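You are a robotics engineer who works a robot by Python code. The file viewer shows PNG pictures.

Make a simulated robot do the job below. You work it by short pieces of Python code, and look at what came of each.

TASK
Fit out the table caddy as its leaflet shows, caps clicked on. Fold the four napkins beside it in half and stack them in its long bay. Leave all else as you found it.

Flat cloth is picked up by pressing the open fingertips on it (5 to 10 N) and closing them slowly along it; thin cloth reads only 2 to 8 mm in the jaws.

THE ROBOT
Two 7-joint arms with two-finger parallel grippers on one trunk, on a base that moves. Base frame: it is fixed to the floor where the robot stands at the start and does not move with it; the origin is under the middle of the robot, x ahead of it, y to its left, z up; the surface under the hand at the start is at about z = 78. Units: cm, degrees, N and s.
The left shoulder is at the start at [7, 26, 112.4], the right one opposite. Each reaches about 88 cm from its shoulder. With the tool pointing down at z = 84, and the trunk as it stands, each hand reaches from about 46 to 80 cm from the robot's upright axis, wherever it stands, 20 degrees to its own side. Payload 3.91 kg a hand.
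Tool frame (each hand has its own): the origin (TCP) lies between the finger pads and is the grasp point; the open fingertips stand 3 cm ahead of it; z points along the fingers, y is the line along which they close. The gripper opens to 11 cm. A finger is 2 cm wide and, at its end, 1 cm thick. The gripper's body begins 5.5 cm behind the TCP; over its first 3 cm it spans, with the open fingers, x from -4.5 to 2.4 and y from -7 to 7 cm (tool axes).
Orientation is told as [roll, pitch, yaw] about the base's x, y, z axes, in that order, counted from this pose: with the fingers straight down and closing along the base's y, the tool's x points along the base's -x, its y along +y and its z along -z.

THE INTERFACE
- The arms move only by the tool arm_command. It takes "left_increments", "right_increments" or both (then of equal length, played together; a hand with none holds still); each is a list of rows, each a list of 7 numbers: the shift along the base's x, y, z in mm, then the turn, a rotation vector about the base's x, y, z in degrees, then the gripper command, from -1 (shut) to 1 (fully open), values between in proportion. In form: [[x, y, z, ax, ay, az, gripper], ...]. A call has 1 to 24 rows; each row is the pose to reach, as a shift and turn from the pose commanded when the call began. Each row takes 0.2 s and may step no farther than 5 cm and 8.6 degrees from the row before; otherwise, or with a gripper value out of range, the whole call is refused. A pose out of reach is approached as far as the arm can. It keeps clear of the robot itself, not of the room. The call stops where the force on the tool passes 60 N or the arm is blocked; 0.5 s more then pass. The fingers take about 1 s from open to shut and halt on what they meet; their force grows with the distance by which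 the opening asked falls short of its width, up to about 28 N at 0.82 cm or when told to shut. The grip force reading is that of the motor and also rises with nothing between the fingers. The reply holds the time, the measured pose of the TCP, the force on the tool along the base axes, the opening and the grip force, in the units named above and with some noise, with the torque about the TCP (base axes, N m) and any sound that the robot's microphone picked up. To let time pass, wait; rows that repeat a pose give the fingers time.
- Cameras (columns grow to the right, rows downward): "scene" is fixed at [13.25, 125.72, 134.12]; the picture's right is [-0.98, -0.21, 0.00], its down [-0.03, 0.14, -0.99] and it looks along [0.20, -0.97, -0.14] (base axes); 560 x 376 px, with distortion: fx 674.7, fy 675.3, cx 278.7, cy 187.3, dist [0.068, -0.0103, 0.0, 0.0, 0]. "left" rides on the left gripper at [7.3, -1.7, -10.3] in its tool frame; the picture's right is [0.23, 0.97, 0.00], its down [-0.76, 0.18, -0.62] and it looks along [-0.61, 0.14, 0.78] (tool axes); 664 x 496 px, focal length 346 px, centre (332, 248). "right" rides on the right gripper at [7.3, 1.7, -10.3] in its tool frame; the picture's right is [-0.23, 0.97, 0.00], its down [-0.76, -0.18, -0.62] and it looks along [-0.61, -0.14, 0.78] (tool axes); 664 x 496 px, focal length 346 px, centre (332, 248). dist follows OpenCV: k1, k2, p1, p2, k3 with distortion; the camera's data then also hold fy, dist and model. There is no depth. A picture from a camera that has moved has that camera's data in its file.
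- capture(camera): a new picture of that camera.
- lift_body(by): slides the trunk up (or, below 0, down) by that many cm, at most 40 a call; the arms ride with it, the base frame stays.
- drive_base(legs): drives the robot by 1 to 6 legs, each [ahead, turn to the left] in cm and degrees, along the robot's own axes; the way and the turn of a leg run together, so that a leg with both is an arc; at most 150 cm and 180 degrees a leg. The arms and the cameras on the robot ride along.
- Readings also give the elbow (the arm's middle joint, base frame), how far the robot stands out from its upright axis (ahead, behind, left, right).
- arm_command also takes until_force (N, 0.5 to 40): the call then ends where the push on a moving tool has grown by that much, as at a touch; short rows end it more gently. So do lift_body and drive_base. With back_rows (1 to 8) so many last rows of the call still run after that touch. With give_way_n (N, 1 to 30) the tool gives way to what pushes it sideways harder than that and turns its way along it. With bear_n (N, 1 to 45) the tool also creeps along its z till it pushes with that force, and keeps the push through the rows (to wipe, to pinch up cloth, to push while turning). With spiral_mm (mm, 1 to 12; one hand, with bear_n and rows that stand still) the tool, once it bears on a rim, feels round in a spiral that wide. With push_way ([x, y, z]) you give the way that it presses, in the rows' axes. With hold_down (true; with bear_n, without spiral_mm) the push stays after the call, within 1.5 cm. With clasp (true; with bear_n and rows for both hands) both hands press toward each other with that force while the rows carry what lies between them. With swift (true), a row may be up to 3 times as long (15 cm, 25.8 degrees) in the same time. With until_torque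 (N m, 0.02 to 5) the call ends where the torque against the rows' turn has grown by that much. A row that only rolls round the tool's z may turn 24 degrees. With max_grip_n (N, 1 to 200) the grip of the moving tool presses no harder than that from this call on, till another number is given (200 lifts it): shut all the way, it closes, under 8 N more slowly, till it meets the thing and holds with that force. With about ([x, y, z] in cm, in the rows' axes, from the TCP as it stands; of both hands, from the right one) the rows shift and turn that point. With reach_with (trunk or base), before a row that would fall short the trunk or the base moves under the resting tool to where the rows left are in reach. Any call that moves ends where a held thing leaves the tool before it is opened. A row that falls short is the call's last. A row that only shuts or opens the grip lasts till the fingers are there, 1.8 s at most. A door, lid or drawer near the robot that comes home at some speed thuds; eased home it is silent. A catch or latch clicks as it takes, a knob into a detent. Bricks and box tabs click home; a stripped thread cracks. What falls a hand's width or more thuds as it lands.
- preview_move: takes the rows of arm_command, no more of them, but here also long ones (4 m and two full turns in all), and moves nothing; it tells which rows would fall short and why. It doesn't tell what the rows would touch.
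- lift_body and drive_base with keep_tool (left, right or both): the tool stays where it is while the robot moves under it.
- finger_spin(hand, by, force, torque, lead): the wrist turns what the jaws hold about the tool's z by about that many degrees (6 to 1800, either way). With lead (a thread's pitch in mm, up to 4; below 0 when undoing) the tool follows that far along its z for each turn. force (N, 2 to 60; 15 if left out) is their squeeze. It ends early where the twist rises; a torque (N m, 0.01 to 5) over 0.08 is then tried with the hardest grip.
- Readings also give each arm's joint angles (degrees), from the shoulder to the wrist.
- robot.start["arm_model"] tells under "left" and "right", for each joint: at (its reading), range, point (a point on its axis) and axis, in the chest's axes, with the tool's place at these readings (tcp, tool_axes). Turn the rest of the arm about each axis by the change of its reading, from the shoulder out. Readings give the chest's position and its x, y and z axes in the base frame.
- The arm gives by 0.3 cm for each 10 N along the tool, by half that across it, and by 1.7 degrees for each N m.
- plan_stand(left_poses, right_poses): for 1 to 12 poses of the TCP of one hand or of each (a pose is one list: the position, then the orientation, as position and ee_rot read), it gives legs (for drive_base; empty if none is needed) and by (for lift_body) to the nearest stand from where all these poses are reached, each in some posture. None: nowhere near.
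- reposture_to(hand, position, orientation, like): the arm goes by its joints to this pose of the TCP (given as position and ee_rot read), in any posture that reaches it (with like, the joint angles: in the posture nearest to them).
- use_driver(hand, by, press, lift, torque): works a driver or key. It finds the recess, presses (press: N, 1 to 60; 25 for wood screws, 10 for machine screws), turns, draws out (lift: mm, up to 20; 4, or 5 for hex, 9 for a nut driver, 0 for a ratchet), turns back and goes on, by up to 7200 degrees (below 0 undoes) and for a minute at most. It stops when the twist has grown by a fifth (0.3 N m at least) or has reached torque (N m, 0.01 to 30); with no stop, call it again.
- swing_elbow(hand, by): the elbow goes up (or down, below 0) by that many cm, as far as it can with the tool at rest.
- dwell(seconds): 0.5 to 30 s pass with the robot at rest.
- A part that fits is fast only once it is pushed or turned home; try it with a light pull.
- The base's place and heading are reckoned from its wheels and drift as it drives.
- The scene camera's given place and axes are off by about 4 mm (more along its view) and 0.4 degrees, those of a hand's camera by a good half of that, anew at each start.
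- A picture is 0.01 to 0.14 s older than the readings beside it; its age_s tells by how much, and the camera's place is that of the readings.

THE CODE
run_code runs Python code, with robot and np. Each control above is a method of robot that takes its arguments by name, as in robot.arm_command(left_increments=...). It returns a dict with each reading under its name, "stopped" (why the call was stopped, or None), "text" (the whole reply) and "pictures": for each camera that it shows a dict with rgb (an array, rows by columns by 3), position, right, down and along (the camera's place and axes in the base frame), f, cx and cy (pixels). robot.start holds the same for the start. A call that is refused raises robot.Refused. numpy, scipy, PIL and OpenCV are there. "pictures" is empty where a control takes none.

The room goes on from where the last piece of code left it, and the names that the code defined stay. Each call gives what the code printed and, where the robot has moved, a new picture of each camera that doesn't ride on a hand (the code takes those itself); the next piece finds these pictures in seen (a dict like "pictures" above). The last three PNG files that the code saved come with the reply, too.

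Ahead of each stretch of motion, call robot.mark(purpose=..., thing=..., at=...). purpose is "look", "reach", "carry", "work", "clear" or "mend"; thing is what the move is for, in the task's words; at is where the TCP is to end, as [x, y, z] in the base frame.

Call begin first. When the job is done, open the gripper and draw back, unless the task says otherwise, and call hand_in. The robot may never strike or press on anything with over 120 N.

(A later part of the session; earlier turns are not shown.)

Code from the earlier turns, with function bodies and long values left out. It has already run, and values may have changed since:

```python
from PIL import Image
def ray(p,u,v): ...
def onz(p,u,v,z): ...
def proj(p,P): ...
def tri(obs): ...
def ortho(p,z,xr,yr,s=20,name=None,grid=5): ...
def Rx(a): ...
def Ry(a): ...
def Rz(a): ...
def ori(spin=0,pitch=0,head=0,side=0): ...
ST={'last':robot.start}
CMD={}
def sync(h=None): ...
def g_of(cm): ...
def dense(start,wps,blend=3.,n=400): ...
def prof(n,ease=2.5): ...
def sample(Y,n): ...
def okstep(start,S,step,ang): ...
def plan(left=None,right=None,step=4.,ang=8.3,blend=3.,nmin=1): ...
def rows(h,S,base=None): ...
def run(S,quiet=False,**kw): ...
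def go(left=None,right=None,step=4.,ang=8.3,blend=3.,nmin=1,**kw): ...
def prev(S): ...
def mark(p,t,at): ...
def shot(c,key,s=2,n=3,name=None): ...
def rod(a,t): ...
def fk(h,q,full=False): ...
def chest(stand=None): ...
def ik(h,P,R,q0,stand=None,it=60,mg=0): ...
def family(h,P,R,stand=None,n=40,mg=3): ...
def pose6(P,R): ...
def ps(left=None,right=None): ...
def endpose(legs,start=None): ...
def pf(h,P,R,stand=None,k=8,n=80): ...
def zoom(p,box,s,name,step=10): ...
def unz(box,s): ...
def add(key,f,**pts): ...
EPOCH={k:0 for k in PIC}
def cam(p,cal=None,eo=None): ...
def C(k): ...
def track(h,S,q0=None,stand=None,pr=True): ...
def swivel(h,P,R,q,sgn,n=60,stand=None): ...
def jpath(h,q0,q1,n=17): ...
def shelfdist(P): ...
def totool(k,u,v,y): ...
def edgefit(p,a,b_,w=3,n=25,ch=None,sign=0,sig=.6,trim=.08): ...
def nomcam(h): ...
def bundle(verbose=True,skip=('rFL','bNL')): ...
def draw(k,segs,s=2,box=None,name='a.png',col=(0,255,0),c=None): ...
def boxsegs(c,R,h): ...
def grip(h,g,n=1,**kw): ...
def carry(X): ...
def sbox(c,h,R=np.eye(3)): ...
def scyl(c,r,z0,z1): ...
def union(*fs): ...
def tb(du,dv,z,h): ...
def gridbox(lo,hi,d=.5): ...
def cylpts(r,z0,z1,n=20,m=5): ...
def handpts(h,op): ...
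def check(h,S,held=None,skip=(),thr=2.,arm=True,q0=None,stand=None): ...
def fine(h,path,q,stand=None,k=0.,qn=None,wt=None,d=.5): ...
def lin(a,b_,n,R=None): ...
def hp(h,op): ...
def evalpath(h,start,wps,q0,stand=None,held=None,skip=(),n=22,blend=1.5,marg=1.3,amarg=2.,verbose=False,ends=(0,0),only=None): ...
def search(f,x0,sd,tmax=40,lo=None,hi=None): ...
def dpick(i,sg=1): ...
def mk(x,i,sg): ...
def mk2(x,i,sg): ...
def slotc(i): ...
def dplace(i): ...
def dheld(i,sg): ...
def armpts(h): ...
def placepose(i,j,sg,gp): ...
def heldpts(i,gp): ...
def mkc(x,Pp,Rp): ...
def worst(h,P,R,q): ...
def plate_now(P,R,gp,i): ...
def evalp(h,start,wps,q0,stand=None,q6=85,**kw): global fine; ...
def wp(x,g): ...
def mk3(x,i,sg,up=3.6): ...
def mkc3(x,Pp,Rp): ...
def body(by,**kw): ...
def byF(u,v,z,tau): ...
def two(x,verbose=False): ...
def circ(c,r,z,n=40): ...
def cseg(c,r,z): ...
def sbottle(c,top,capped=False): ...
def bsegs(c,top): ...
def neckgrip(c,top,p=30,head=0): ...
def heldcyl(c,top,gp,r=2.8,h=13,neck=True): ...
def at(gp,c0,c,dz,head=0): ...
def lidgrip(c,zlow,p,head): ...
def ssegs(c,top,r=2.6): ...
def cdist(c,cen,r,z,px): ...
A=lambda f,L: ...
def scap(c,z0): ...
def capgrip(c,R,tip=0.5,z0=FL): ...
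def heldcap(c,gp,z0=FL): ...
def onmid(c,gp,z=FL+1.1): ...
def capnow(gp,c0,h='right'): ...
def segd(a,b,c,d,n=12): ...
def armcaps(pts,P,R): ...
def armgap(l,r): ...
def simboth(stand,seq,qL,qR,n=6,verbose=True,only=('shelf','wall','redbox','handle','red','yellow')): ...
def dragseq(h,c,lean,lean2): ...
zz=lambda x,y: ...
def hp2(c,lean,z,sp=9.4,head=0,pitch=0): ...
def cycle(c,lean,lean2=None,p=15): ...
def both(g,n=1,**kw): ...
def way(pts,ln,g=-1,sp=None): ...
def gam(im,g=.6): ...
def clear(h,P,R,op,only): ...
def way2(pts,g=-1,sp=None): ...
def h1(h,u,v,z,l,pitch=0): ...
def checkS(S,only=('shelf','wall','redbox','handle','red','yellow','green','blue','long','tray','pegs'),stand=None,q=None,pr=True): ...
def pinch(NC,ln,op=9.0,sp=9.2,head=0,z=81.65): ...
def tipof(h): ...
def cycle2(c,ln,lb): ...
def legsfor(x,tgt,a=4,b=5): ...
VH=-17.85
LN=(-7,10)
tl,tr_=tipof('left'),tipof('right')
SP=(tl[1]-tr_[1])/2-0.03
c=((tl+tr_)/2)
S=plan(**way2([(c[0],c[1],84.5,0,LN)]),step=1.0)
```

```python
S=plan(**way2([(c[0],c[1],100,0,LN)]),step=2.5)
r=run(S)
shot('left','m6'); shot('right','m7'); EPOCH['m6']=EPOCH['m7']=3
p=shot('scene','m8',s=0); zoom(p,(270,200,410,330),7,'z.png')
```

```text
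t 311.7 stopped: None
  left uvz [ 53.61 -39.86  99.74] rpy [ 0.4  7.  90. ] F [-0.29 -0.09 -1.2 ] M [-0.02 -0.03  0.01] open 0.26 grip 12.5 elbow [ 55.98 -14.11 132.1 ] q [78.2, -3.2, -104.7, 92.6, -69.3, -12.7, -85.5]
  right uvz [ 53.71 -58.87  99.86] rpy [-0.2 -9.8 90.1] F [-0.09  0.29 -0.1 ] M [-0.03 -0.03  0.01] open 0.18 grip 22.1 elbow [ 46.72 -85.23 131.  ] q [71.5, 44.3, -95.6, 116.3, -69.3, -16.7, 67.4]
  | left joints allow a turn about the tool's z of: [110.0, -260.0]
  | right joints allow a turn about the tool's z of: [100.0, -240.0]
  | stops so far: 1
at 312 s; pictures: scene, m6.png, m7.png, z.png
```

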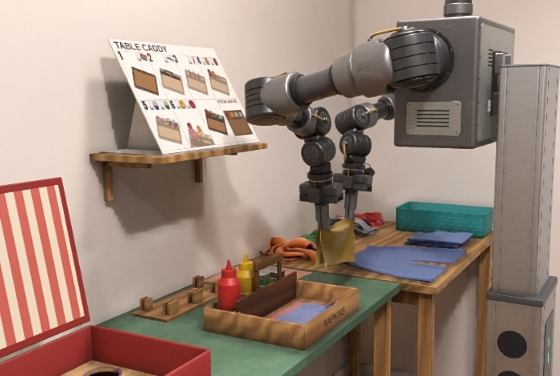

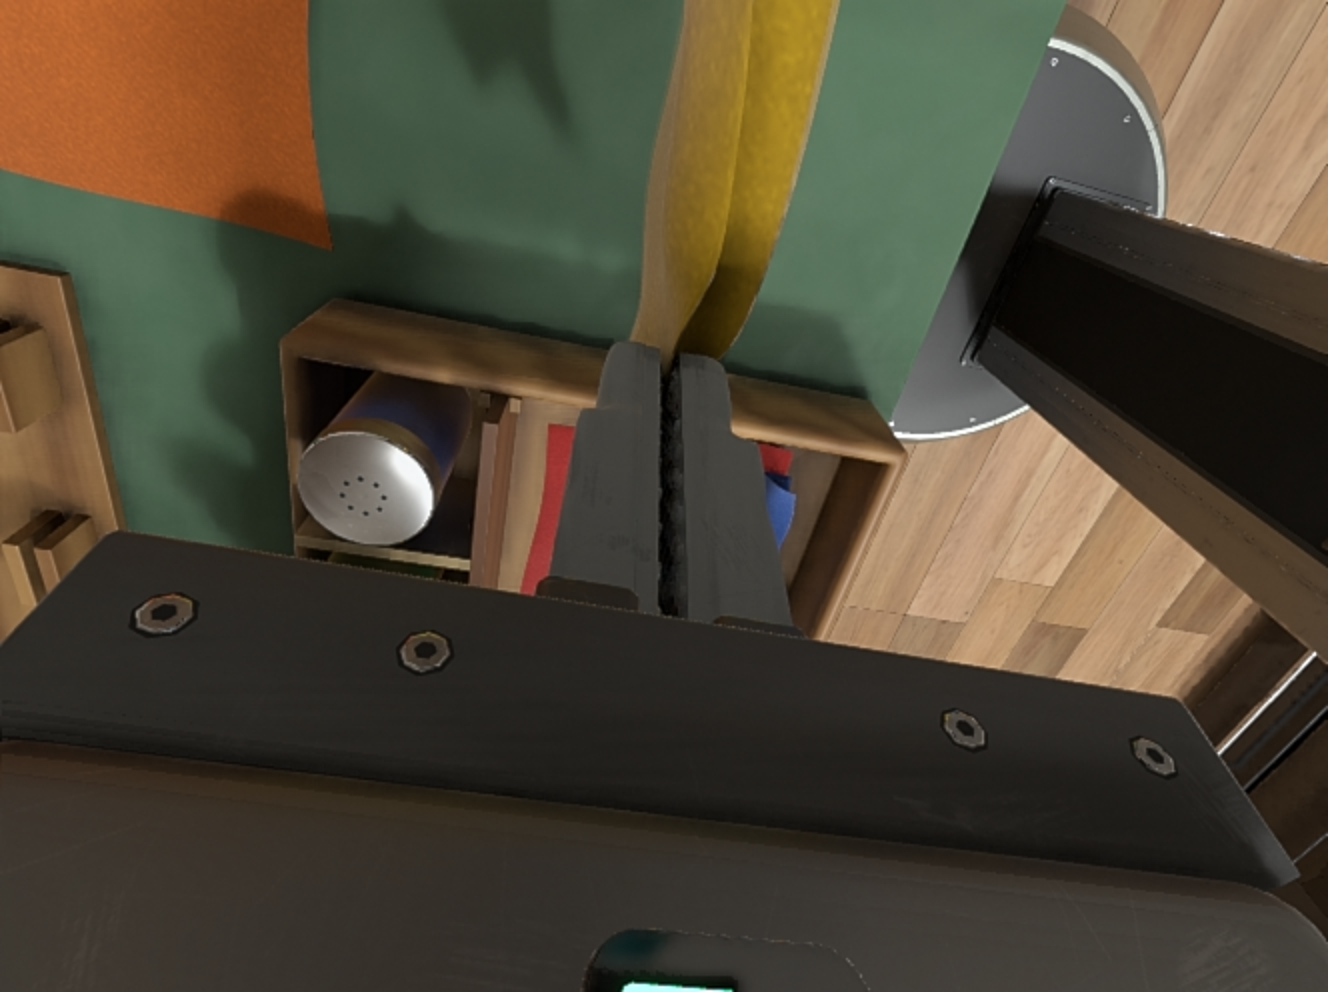

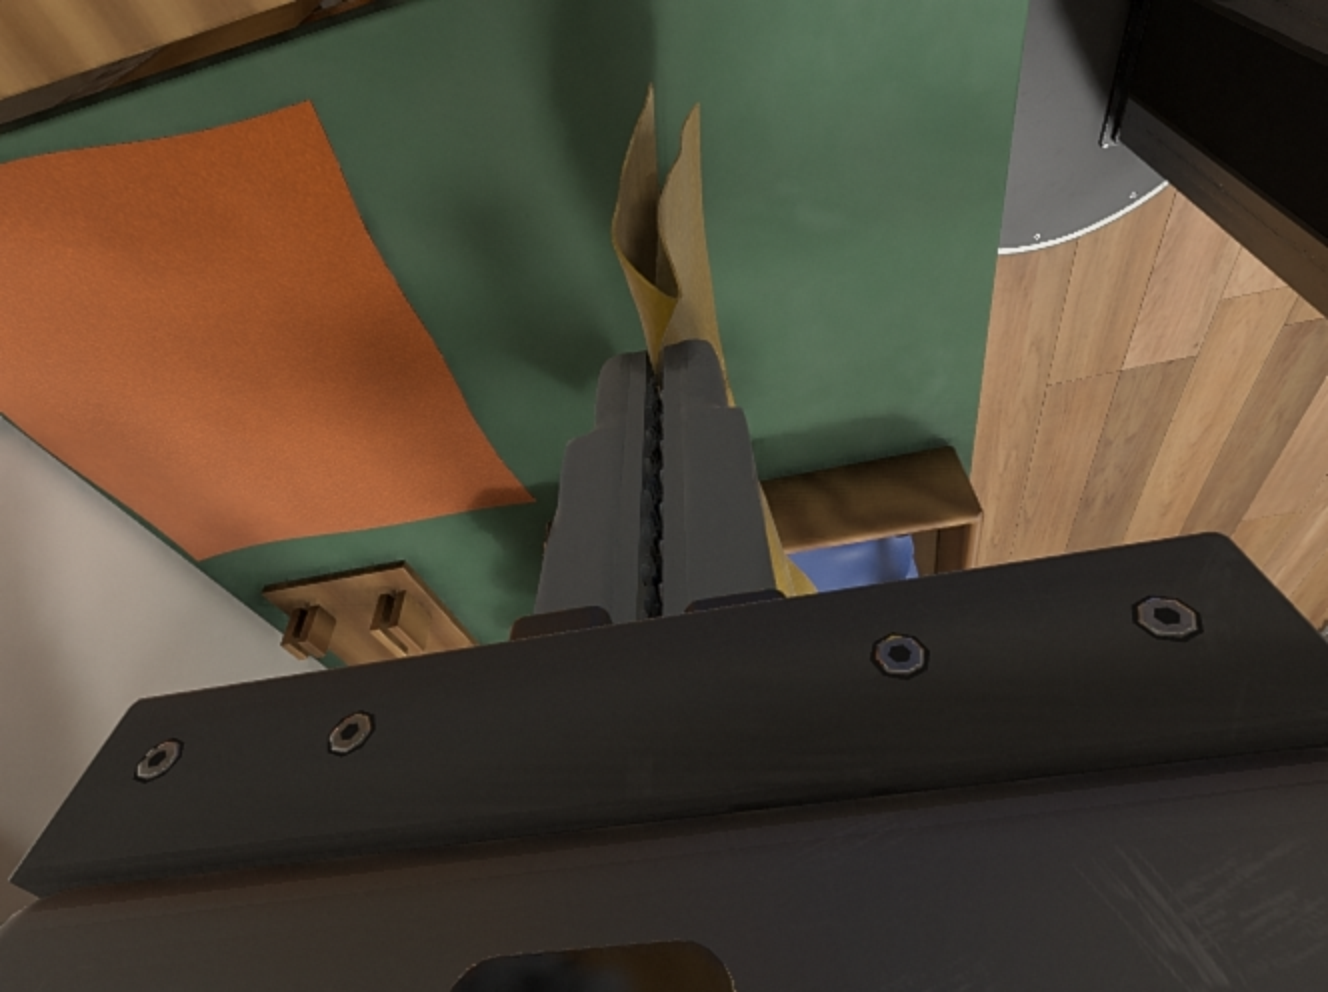

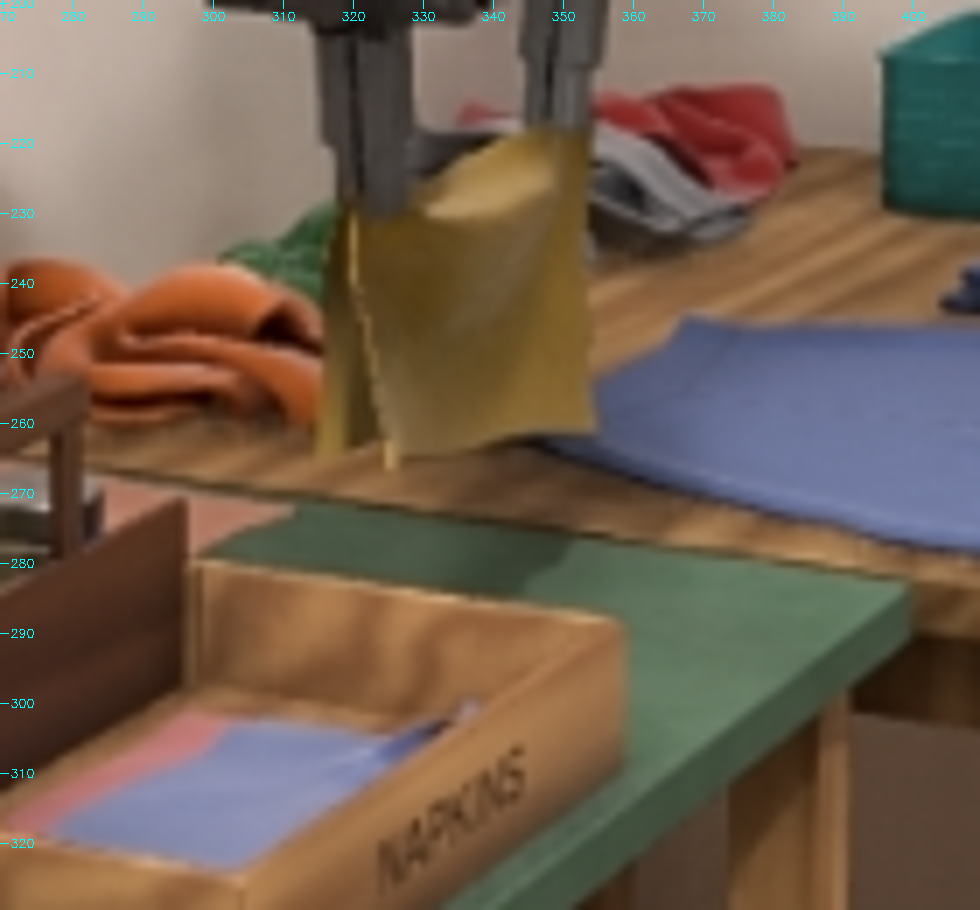

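```python
cs=C('m8'); sync()
for h in ('left','right'): print(h,tipof(h).round(2),proj(cs,tipof(h)).round(1))
def onv(c,x,y,v):
    d=ray(c,x,y); o=np.array(c['position']); return o+d*(v-o[1])/d[1]
print('far L',onv(cs,315,264.5,-37).round(1),'near L',onv(cs,325.5,266.5,-36.5).round(1),'near R',onv(cs,354.5,261,-61.5).round(1),'ltip',onv(cs,320,229.5,-39.4).round(1))
c7=C('m7')
for z in (88,87,86,85): print(z,onz(c7,*zz(651,84),z).round(1),onz(c7,*zz(699,100),z).round(1))
print(tri([cs,c7],[(354.5,261),zz(699,100)]) if True else '')
```

```text
left [ 53.59 -40.23  96.76] [321.8 231.1]
right [ 53.72 -58.36  96.9 ] [347.7 219.7]
far L [ 54.1 -37.   88.1] near L [ 50.7 -36.5  88. ] near R [ 52.8 -61.5  83.7] ltip [ 53.7 -39.4  97.4]
88 [ 53.2 -61.2  88. ] [ 52.  -60.5  88. ]
87 [ 53.3 -60.9  87. ] [ 52.  -60.2  87. ]
86 [ 53.3 -60.6  86. ] [ 52.  -59.8  86. ]
85 [ 53.4 -60.3  85. ] [ 52.  -59.5  85. ]
Traceback (most recent call last):
  File "code183", line 9, in <module>
    print(tri([cs,c7],[(354.5,261),zz(699,100)]) if True else '')
          ~~~^^^^^^^^^^^^^^^^^^^^^^^^^^^^^^^^^^^
TypeError: tri() takes 1 positional argument but 2 were given
at 312 s; pictures: none, as the robot has not moved
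```

```python
def tp(u,v,zt,lean,pitch=0,head=0):
    R=Rz(head)@Ry(-pitch)@Rx(lean)@ori(90,0,0); return (np.array([u,v,zt])-3*R[:,2],R)
def way3(pts,g=-1,ln=None):
    "pts: ((u,v,ztip,pitch) left,(u,v,ztip,pitch) right)"
    ln=ln or LN; gs=g if isinstance(g,list) else [g]*len(pts)
    return dict(left=[(*tp(a[0],a[1],a[2],ln[0],a[3]),k) for (a,b),k in zip(pts,gs)],right=[(*tp(b[0],b[1],b[2],ln[1],b[3]),k) for (a,b),k in zip(pts,gs)])
vl,vr=VH+8.95,VH-8.95
car=[((53.9,-33,97.3,0),(53.9,-50.9,100.3,0)),((54.6,vl,96.5,0),(54.6,vr,99.7,0)),((55.5,vl,90.8,0),(55.5,vr,94.0,0))]
S=plan(**way3(car),step=2.5); q=checkS(S)
lay=[((55.2,vl,89.7,2),(55.2,vr,92.9,1)),((53.0,vl,87.7,9),(52.2,vr,90.3,4)),((50.0,vl,85.0,16),(48.0,vr,86.6,6)),((46.8,vl,82.2,20),(43.9,vr,82.9,6))]
sv=dict(CMD)
for h in S: CMD[h]=S[h][-1][:2]
S2=plan(**way3(lay),step=1.2,ang=3.5); checkS(S2,q=q); CMD.update(sv)
```

```text
left err 0.01 lm 15(j5) max|q6| 16 end [  74.   42. -111.  106.  -56.  -16. -121.] {}
right err 0.01 lm 8(j5) max|q6| 17 end [ 71.  -5. -99.  82. -69. -17.  83.] {'fing/handle': 1.6}
rows 18 arm gap 13.0 hand gap 7.2
left err 0.01 lm 19(j7) max|q6| 52 end [  50.   49. -118.  114.  -10.  -52. -153.] {}
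right err 0.02 lm 15(j5) max|q6| 40 end [  56.   -7. -111.   88.  -59.  -40.   87.] {'fing/handle': 1.6, 'fing/tray': 1.3}
rows 16 arm gap 12.8 hand gap 7.2
at 312 s; pictures: none, as the robot has not moved
```

```python
r=run(S)
shot('left','m9'); shot('right','m10'); EPOCH['m9']=EPOCH['m10']=3
p=shot('scene','m11',s=0); zoom(p,(220,220,380,350),6,'z.png')
```

```text
t 316.3 stopped: None
  left uvz [55.44 -8.52 93.71] rpy [ 0.   6.9 89.9] F [-0.32 -0.31 -0.6 ] M [ 0.01 -0.04  0.01] open 0.26 grip 12.4 elbow [ 48.08  14.12 131.  ] q [73.8, 41.8, -110.5, 105.6, -56.0, -16.4, -120.7]
  right uvz [ 55.48 -27.26  96.93] rpy [  0.  -10.1  90. ] F [-0.26 -0.19  0.  ] M [ 0.01 -0.05  0.01] open 0.18 grip 22.5 elbow [ 55.   -54.44 129.8 ] q [74.6, -5.5, -105.1, 82.9, -64.2, -13.1, 86.0]
  | left joints allow a turn about the tool's z of: [50.0, -300.0]
  | right joints allow a turn about the tool's z of: [90.0, -280.0]
  | stops so far: 1
at 317 s; pictures: scene, m9.png, m10.png, z.png
```

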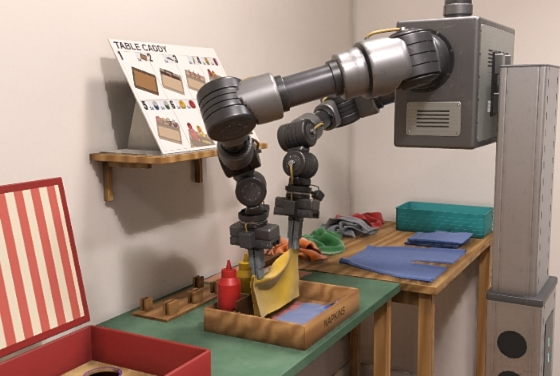

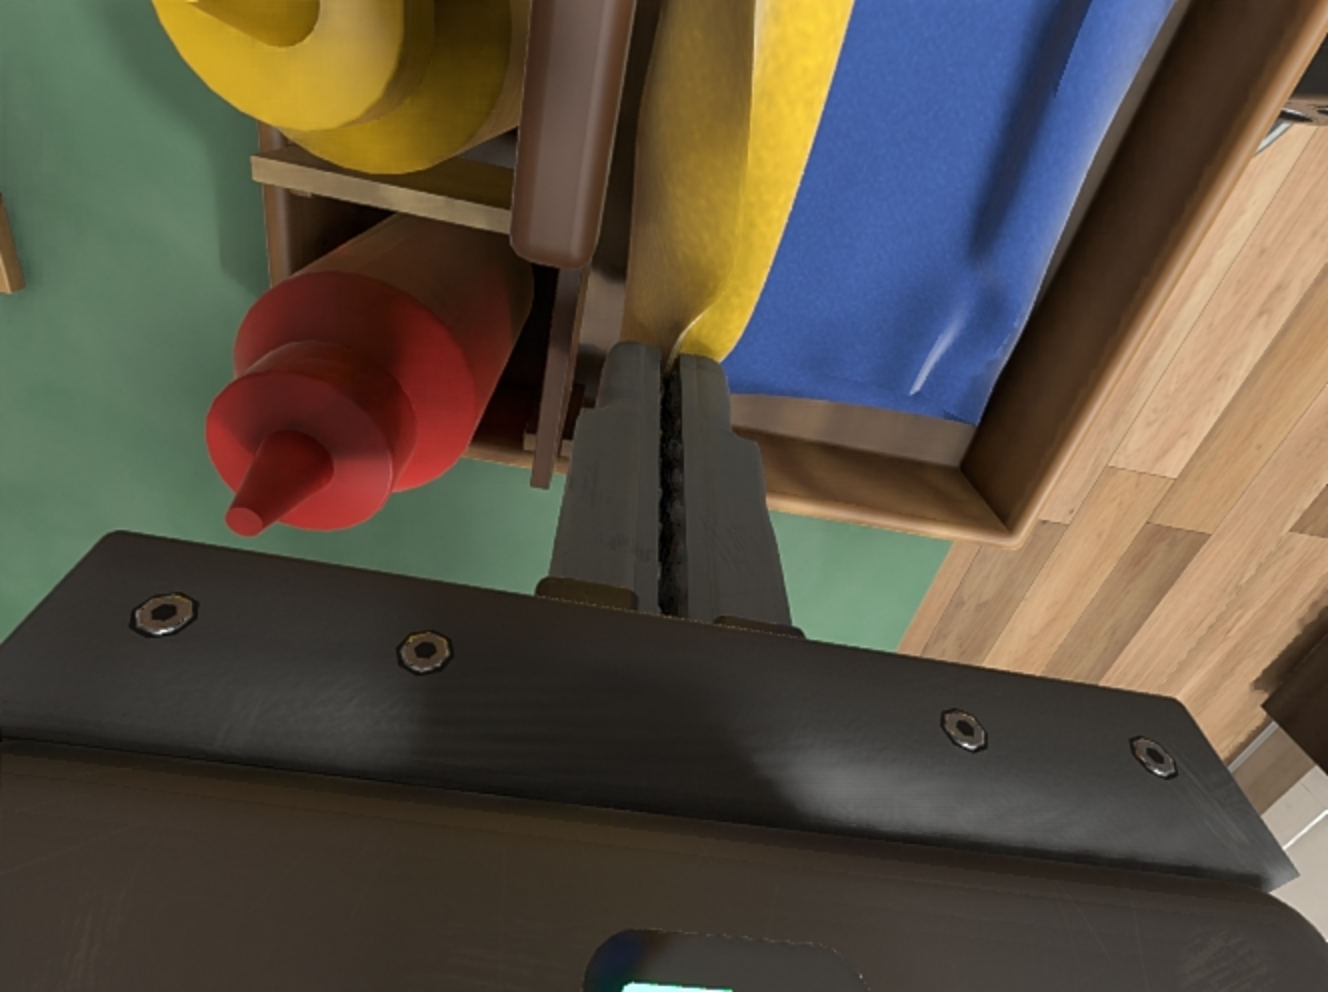

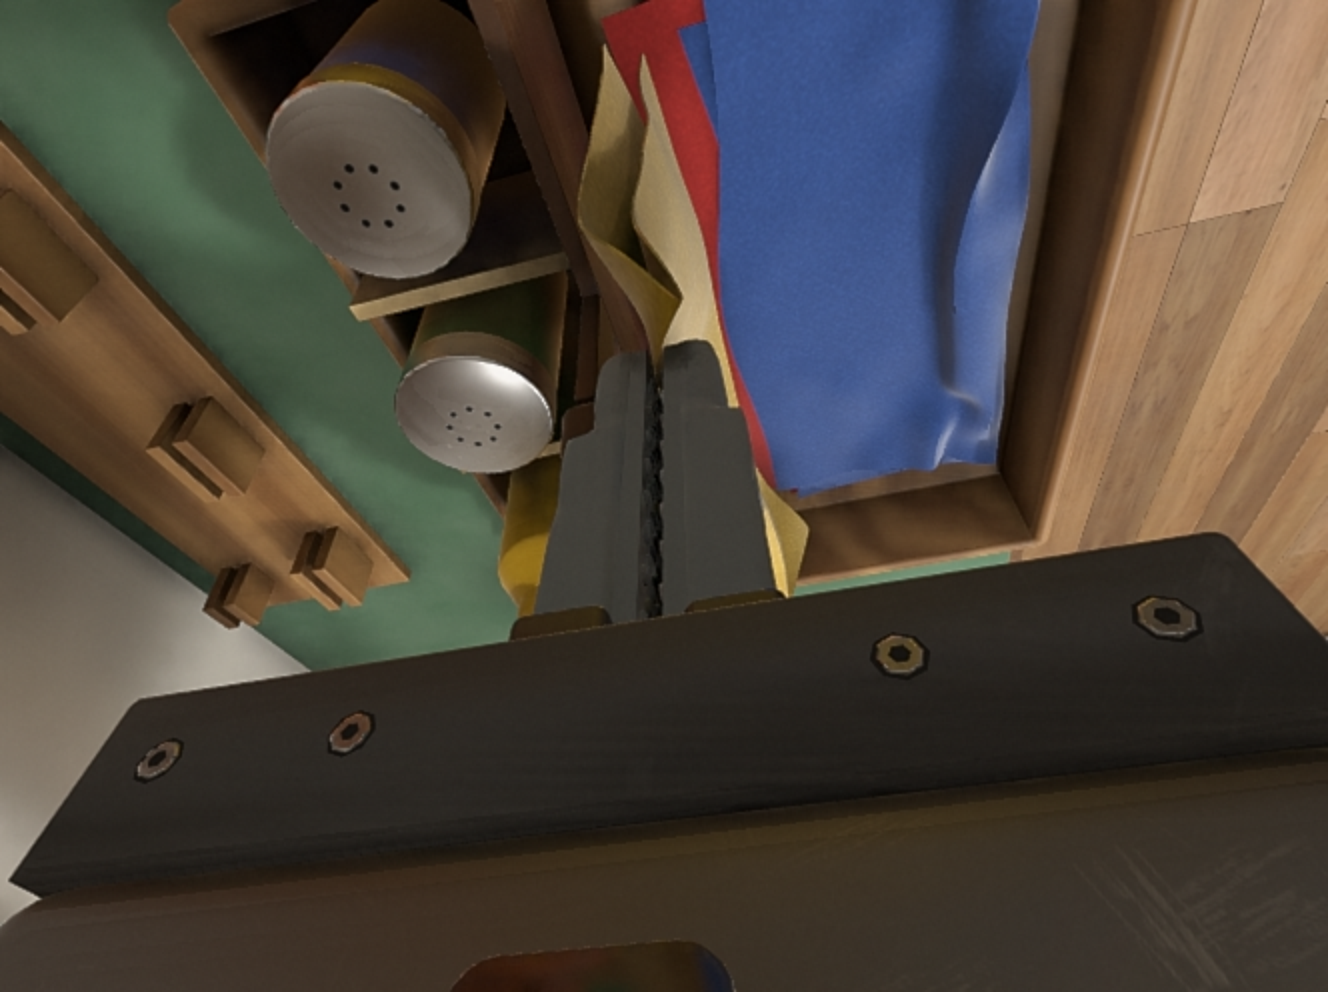

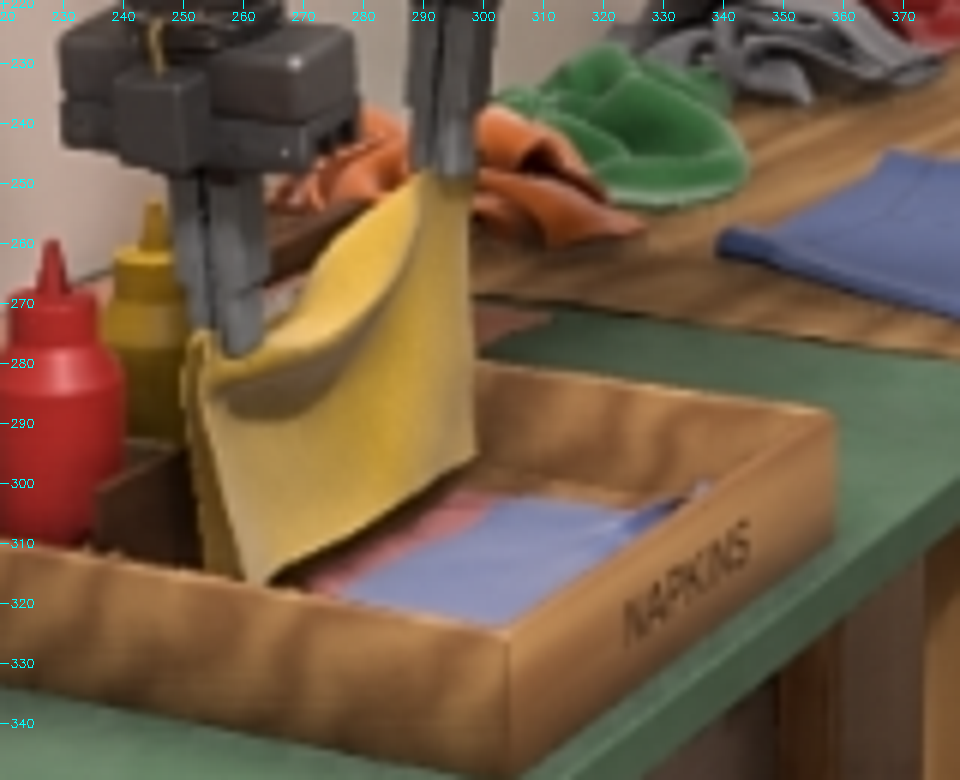

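```python
cs=C('m11'); c10=C('m10'); sync()
for h in ('left','right'): print(h,tipof(h).round(2),proj(cs,tipof(h)).round(1))
try: print(tri([(cs,298.5,295.5),(c10,*zz(644,54))]))
except Exception as e: print(e)
for z in (82,81,80): print(z,onz(c10,*zz(605,43),z).round(1),onz(c10,*zz(644,54),z).round(1),'nearL',onz(c10,*zz(809,525),z).round(1))
print(onv(cs,262,317,-5.5).round(1),onv(cs,254,316,-5.5).round(1))
lay=[((56.1,vl,89.9,8),(56.1,vr,93.2,2)),((53.2,vl,88.1,13),(52.8,vr,91.0,3)),((50.5,vl,86.5,16),(49.3,vr,88.8,3)),((48.0,vl,84.5,19),(46.0,vr,86.0,3)),((45.8,vl,82.3,20),(43.3,vr,82.9,2))]
S2=plan(**way3(lay),step=1.2,ang=3.5,blend=1.); q=checkS(S2)
for op in (0.2,1.4,1.8): print(op,clear('right',*tp(43.3,vr,82.9,LN[1],2),op,('tray',)),clear('left',*tp(45.8,vl,82.3,LN[0],20),op,('tray',)))
```

```text
left [55.43 -8.88 90.73] [257.5 279.1]
right [ 55.48 -26.73  93.98] [292.7 250.3]
(array([ 55.1 , -29.17,  81.31]), [[-0.1, -0.1], [0.3, -0.3]])
82 [ 56.2 -29.9  82. ] [ 55.1 -29.4  82. ] nearL [51.8 -4.9 82. ]
81 [ 56.3 -29.6  81. ] [ 55.1 -29.1  81. ] nearL [51.7 -3.6 81. ]
80 [ 56.3 -29.4  80. ] [ 55.2 -28.8  80. ] nearL [51.6 -2.3 80. ]
[52.3 -5.5 83. ] [54.4 -5.5 82.9]
left err 0.02 lm 17(j7) max|q6| 54 end [  49.   50. -118.  116.   -8.  -54. -155.] {}
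right err 0.02 lm 15(j2) max|q6| 32 end [  59.   -8. -116.   87.  -56.  -32.   90.] {'fing/handle': 1.3, 'fing/tray': 1.1}
rows 17 arm gap 12.8 hand gap 7.2
0.2 {'fing/tray': 1.0} {}
1.4 {'fing/tray': 0.5} {'fing/tray': 1.6}
1.8 {'fing/tray': 0.3} {'fing/tray': 1.4}
at 317 s; pictures: none, as the robot has not moved
```

```python
S=plan(**way3([((56.3,vl,89.4,15),(55.9,vr,93.1,2))]),step=1.2,ang=3.5); checkS(S)
r=run(S)
shot('left','m12',s=0); shot('right','m13'); EPOCH['m12']=EPOCH['m13']=3
p=shot('scene','m14',s=0); zoom(p,(220,220,380,350),6,'z.png')
```

```text
left err 0.01 lm 29(j5) max|q6| 36 end [  68.   46. -112.  112.  -43.  -36. -128.] {}
right err 0.00 lm 17(j2) max|q6| 15 end [  74.   -6. -106.   83.  -63.  -15.   85.] {'fing/handle': 1.2}
rows 7 arm gap 12.9 hand gap 7.1
t 318.4 stopped: None
  left uvz [55.53 -8.47 92.3 ] rpy [-15.1   6.9  88.1] F [-0.36 -0.53 -0.7 ] M [-0.01 -0.06  0.02] open 0.26 grip 13.0 elbow [ 45.3   16.29 128.9 ] q [68.1, 46.1, -111.1, 112.0, -43.4, -36.1, -128.1]
  right uvz [ 55.76 -27.34  96.07] rpy [ -1.8 -10.   90.4] F [-0.05  0.51  0.  ] M [-0.02 -0.03  0.02] open 0.18 grip 22.7 elbow [ 54.84 -54.28 129.31] q [73.9, -5.6, -106.1, 82.5, -63.2, -15.3, 85.3]
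  | left joints allow a turn about the tool's z of: [50.0, -310.0]
  | right joints allow a turn about the tool's z of: [100.0, -280.0]
  | stops so far: 1
at 319 s; pictures: scene, m13.png, z.png
```

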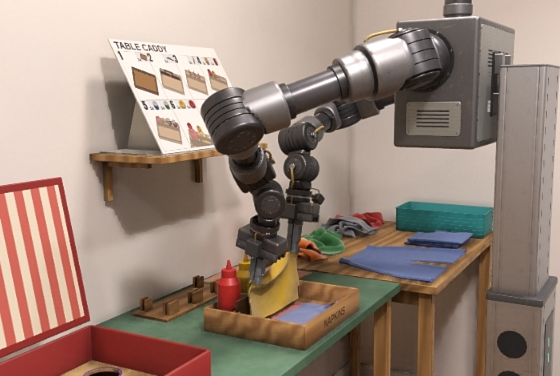

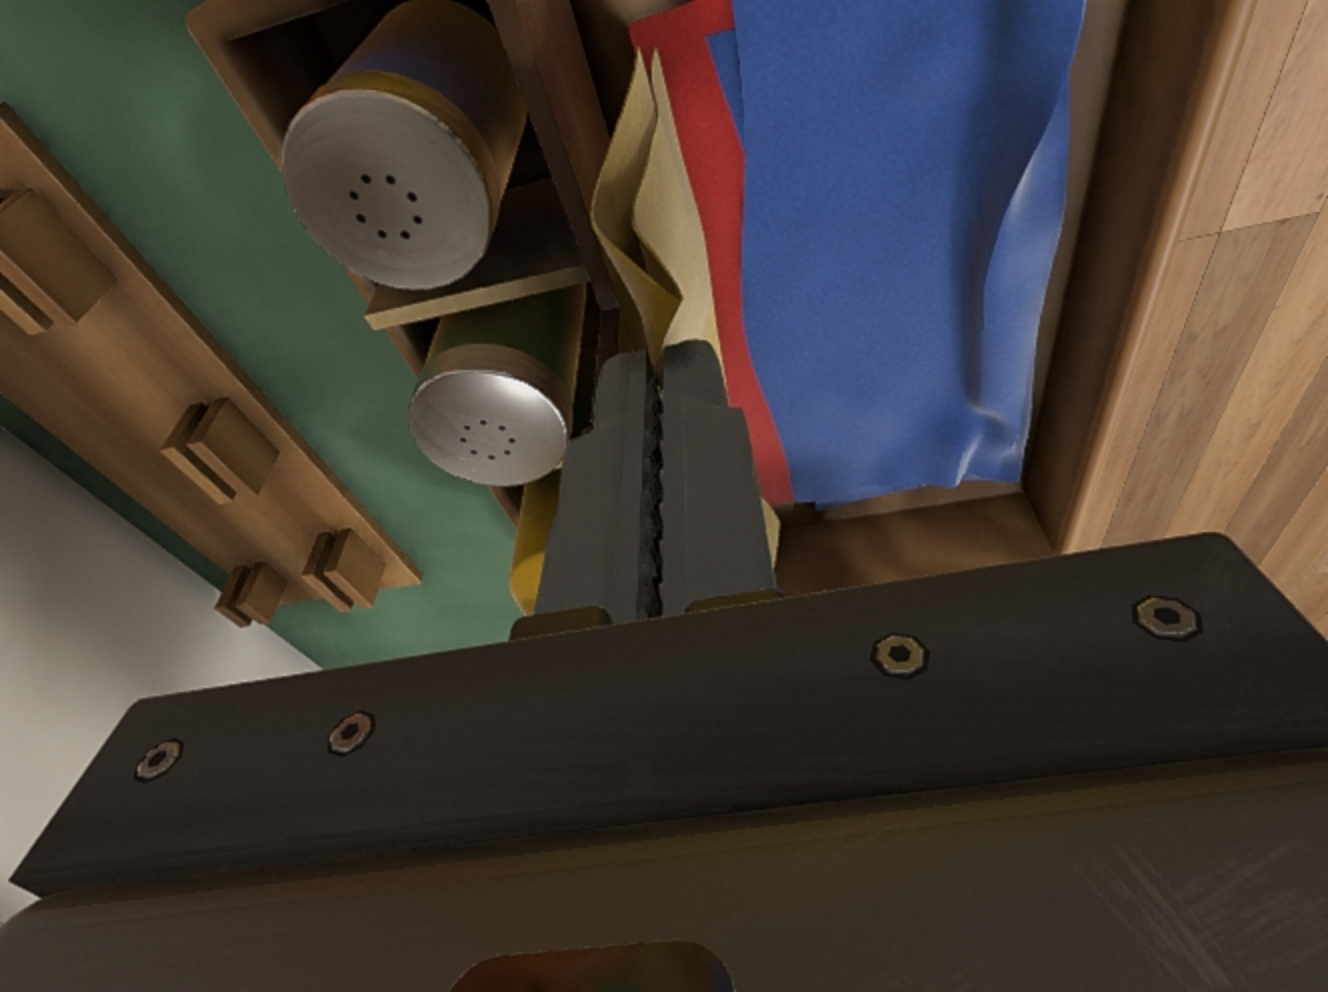

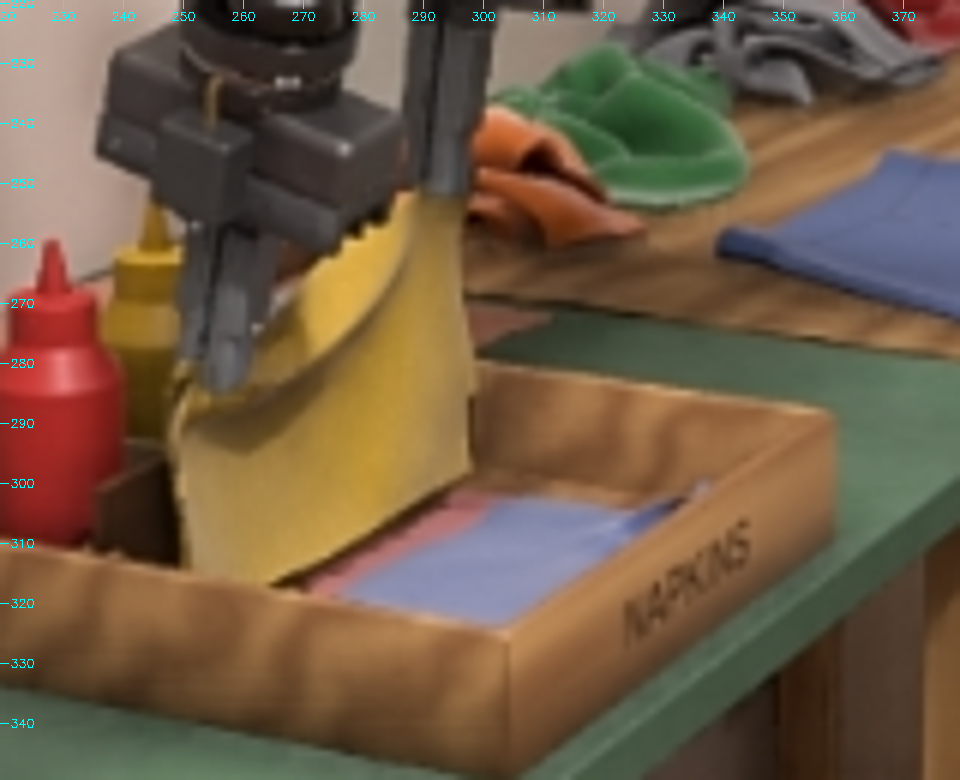

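```python
lay=[((56.0,vl,88.1,16),(55.6,vr,91.9,2)),((53.6,vl,86.7,17),(52.8,vr,90.2,3)),((51.0,vl,85.3,18),(49.3,vr,88.2,3)),((48.6,vl,83.7,19),(46.2,vr,85.6,3)),((46.4,vl,81.9,20),(43.5,vr,82.7,2))]
S=plan(**way3(lay),step=1.2,ang=3.5,blend=1.); checkS(S)
r=run(S)
shot('left','m15'); shot('right','m16'); EPOCH['m15']=EPOCH['m16']=3
p=shot('scene','m17',s=0); zoom(p,(220,220,380,350),6,'z.png')
```

```text
left err 0.02 lm 18(j7) max|q6| 53 end [  49.   49. -118.  114.   -8.  -53. -154.] {}
right err 0.02 lm 15(j2) max|q6| 32 end [  59.   -8. -116.   87.  -56.  -32.   89.] {'fing/handle': 1.2, 'fing/tray': 1.1}
rows 16 arm gap 12.8 hand gap 7.1
t 322.2 stopped: None
  left uvz [45.43 -8.49 84.74] rpy [-20.3   6.7  87.6] F [-0.26 -0.5  -0.9 ] M [ 0.01 -0.05  0.02] open 0.26 grip 12.0 elbow [ 38.91  17.96 122.1 ] q [49.8, 49.2, -118.6, 114.5, -7.5, -52.4, -154.8]
  right uvz [ 43.37 -27.4   85.69] rpy [ -1.8 -10.   90.4] F [ 0.22 -0.04 -0.2 ] M [ 0.02 -0.    0.01] open 0.18 grip 22.5 elbow [ 50.28 -53.09 120.1 ] q [58.8, -7.7, -115.0, 86.8, -56.4, -31.8, 89.1]
  | left joints allow a turn about the tool's z of: [30.0, -360.0]
  | right joints allow a turn about the tool's z of: [120.0, -280.0]
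  | stops so far: 1
at 322 s; pictures: scene, m15.png, m16.png, z.png
```

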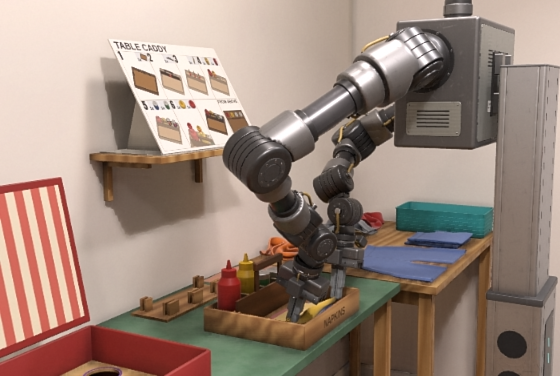

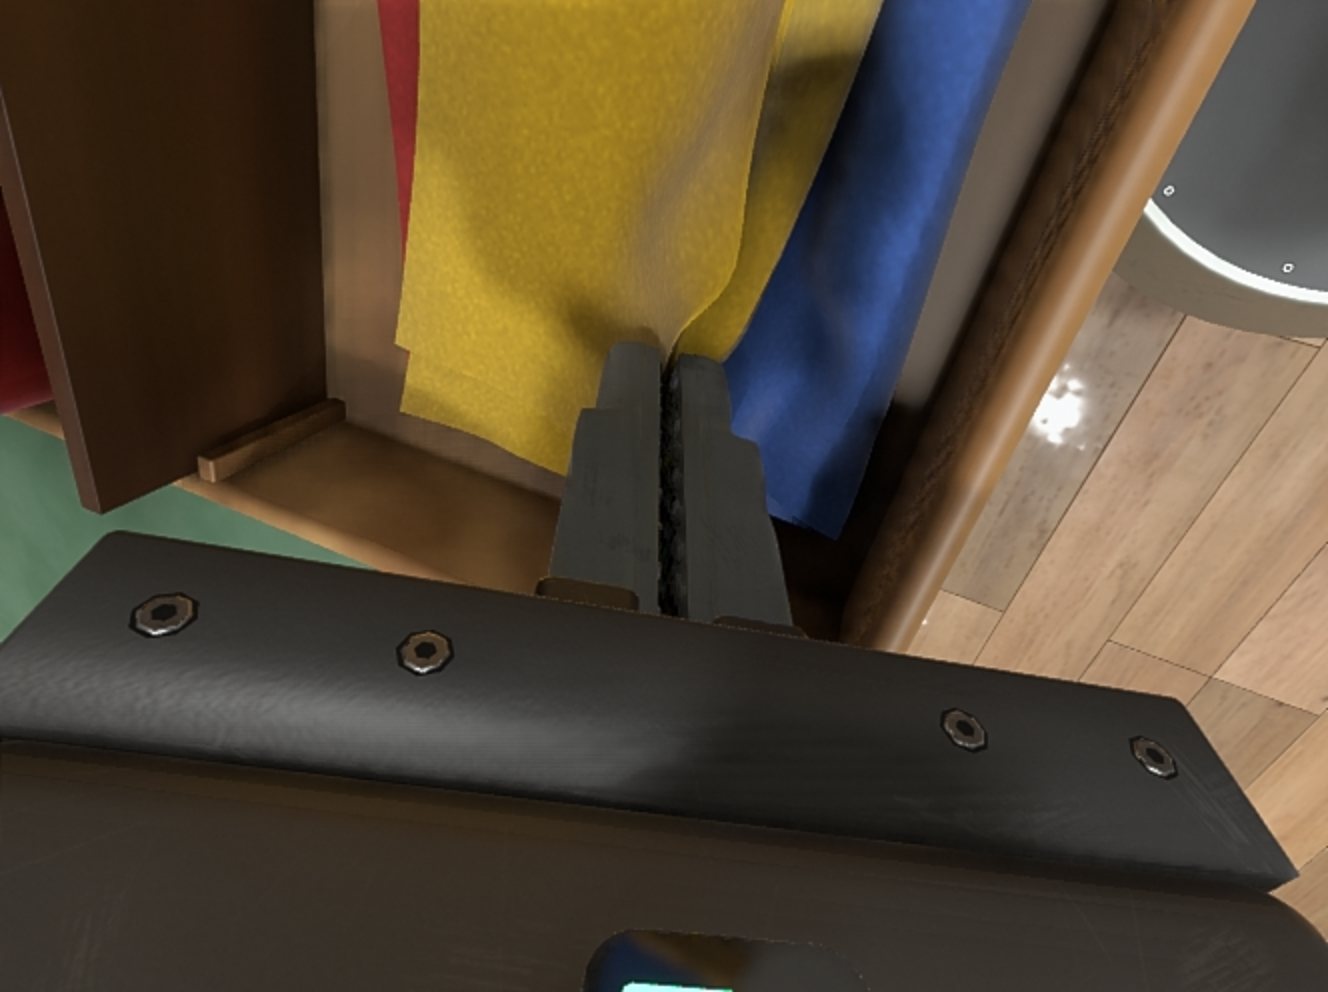

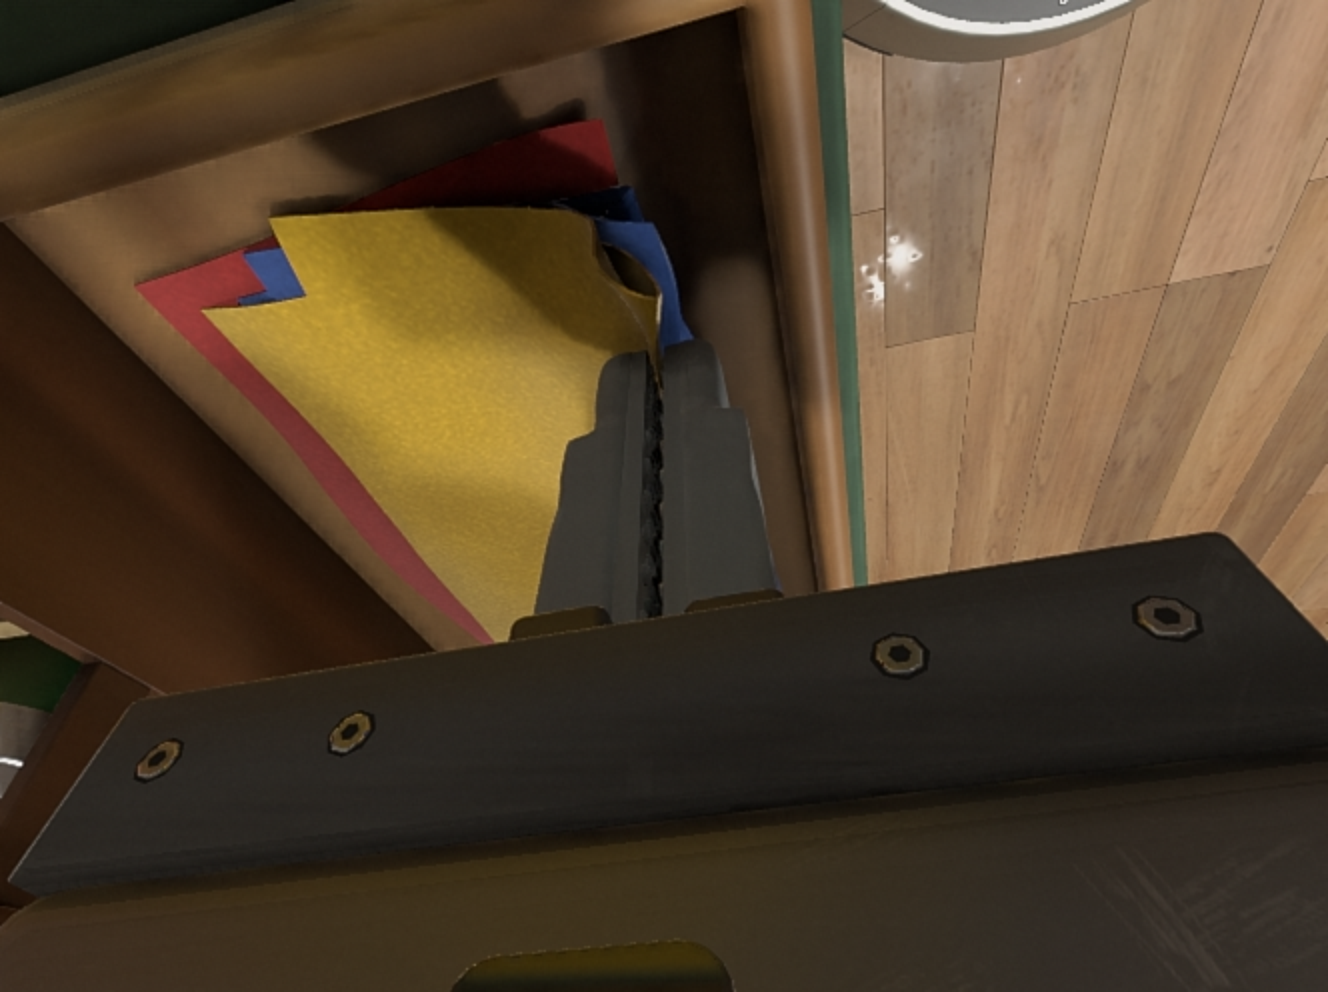

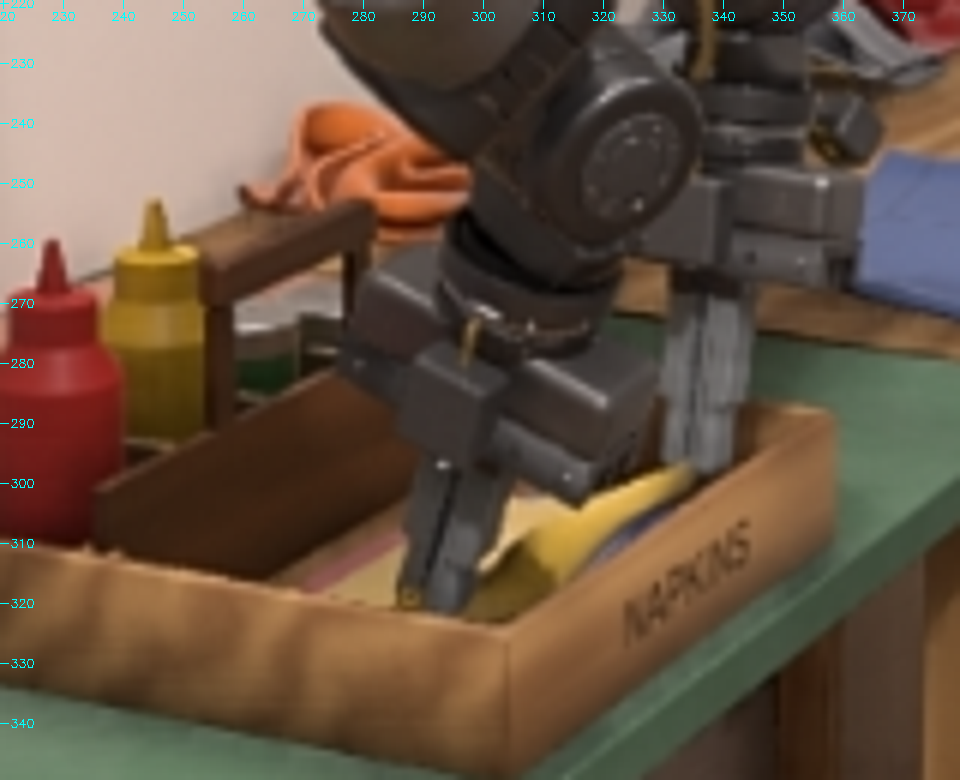

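```python
a=ortho(C('m15'),80.2,(38,62),(-18,0),s=32,grid=2); b=ortho(C('m16'),80.2,(38,62),(-36,-16),s=32,grid=2)
Image.fromarray(np.hstack([a,b])).save('o.png')
for nm,k,p in (('L top','m15',(395,343)),('L low','m15',(400,411)),('R low','m16',(202,311)),('R top','m16',(271,217))): print(nm,onz(C(k),*zz(*p),80.2).round(1))
```

```text
L top [54.5 -6.7 80.2]
L low [54.2 -4.6 80.2]
R low [ 54.4 -29.3  80.2]
R top [ 51.3 -31.   80.2]
at 322 s; pictures: o.png
```

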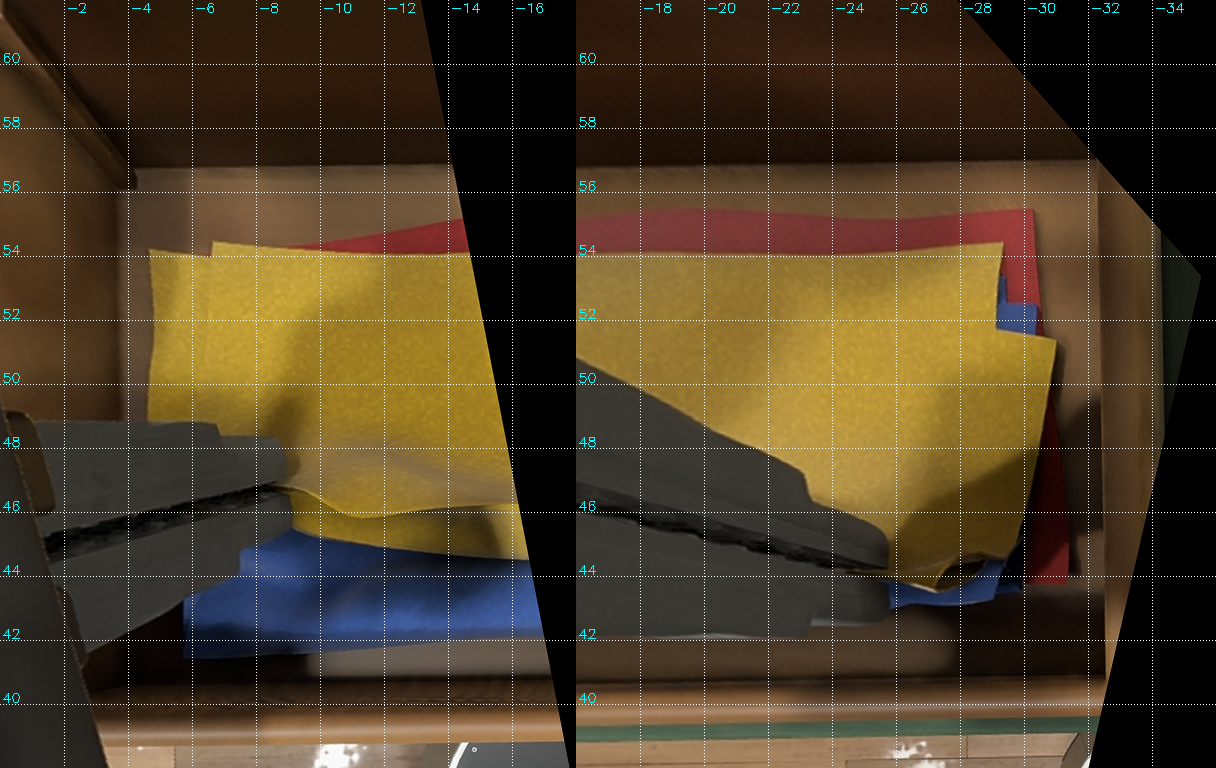

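```python
mark('mend','yellow napkin',tp(54.2,vr,89.8,LN[1],2)[0])
up=[((48.7,vl,84.3,19),(45.8,vr,85.8,3)),((51.6,vl,87.2,17),(49.5,vr,88.9,3)),((54.8,vl,89.3,15),(54.0,vr,89.9,2))]
S=plan(**way3(up),step=1.2,ang=3.5,blend=1.5); checkS(S)
r=run(S)
shot('left','m18'); shot('right','m19'); EPOCH['m18']=EPOCH['m19']=3
p=shot('scene','m20',s=0); zoom(p,(220,220,380,350),6,'z.png')
```

```text
left err 0.01 lm 19(j7) max|q6| 52 end [  68.   47. -112.  114.  -43.  -38. -127.] {}
right err 0.02 lm 15(j2) max|q6| 32 end [  70.   -6. -108.   82.  -61.  -19.   84.] {'fing/tray': 1.4}
rows 14 arm gap 12.8 hand gap 7.4
t 325.5 stopped: None
  left uvz [54.09 -8.51 92.16] rpy [-15.5   7.   88.1] F [-0.45 -0.24 -0.9 ] M [-0.01 -0.06  0.02] open 0.26 grip 12.6 elbow [ 44.74  16.75 128.6 ] q [66.9, 47.0, -111.7, 114.2, -41.9, -38.5, -128.5]
  right uvz [ 53.91 -27.35  92.87] rpy [ -2.3 -10.1  90.5] F [-0.1  -0.03 -0.2 ] M [ 0.01 -0.04  0.01] open 0.18 grip 22.5 elbow [ 53.96 -54.14 127.  ] q [70.1, -5.9, -108.5, 82.0, -60.2, -19.0, 84.4]
  | left joints allow a turn about the tool's z of: [50.0, -310.0]
  | right joints allow a turn about the tool's z of: [100.0, -280.0]
  | stops so far: 1
at 326 s; pictures: scene, m18.png, m19.png, z.png
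```

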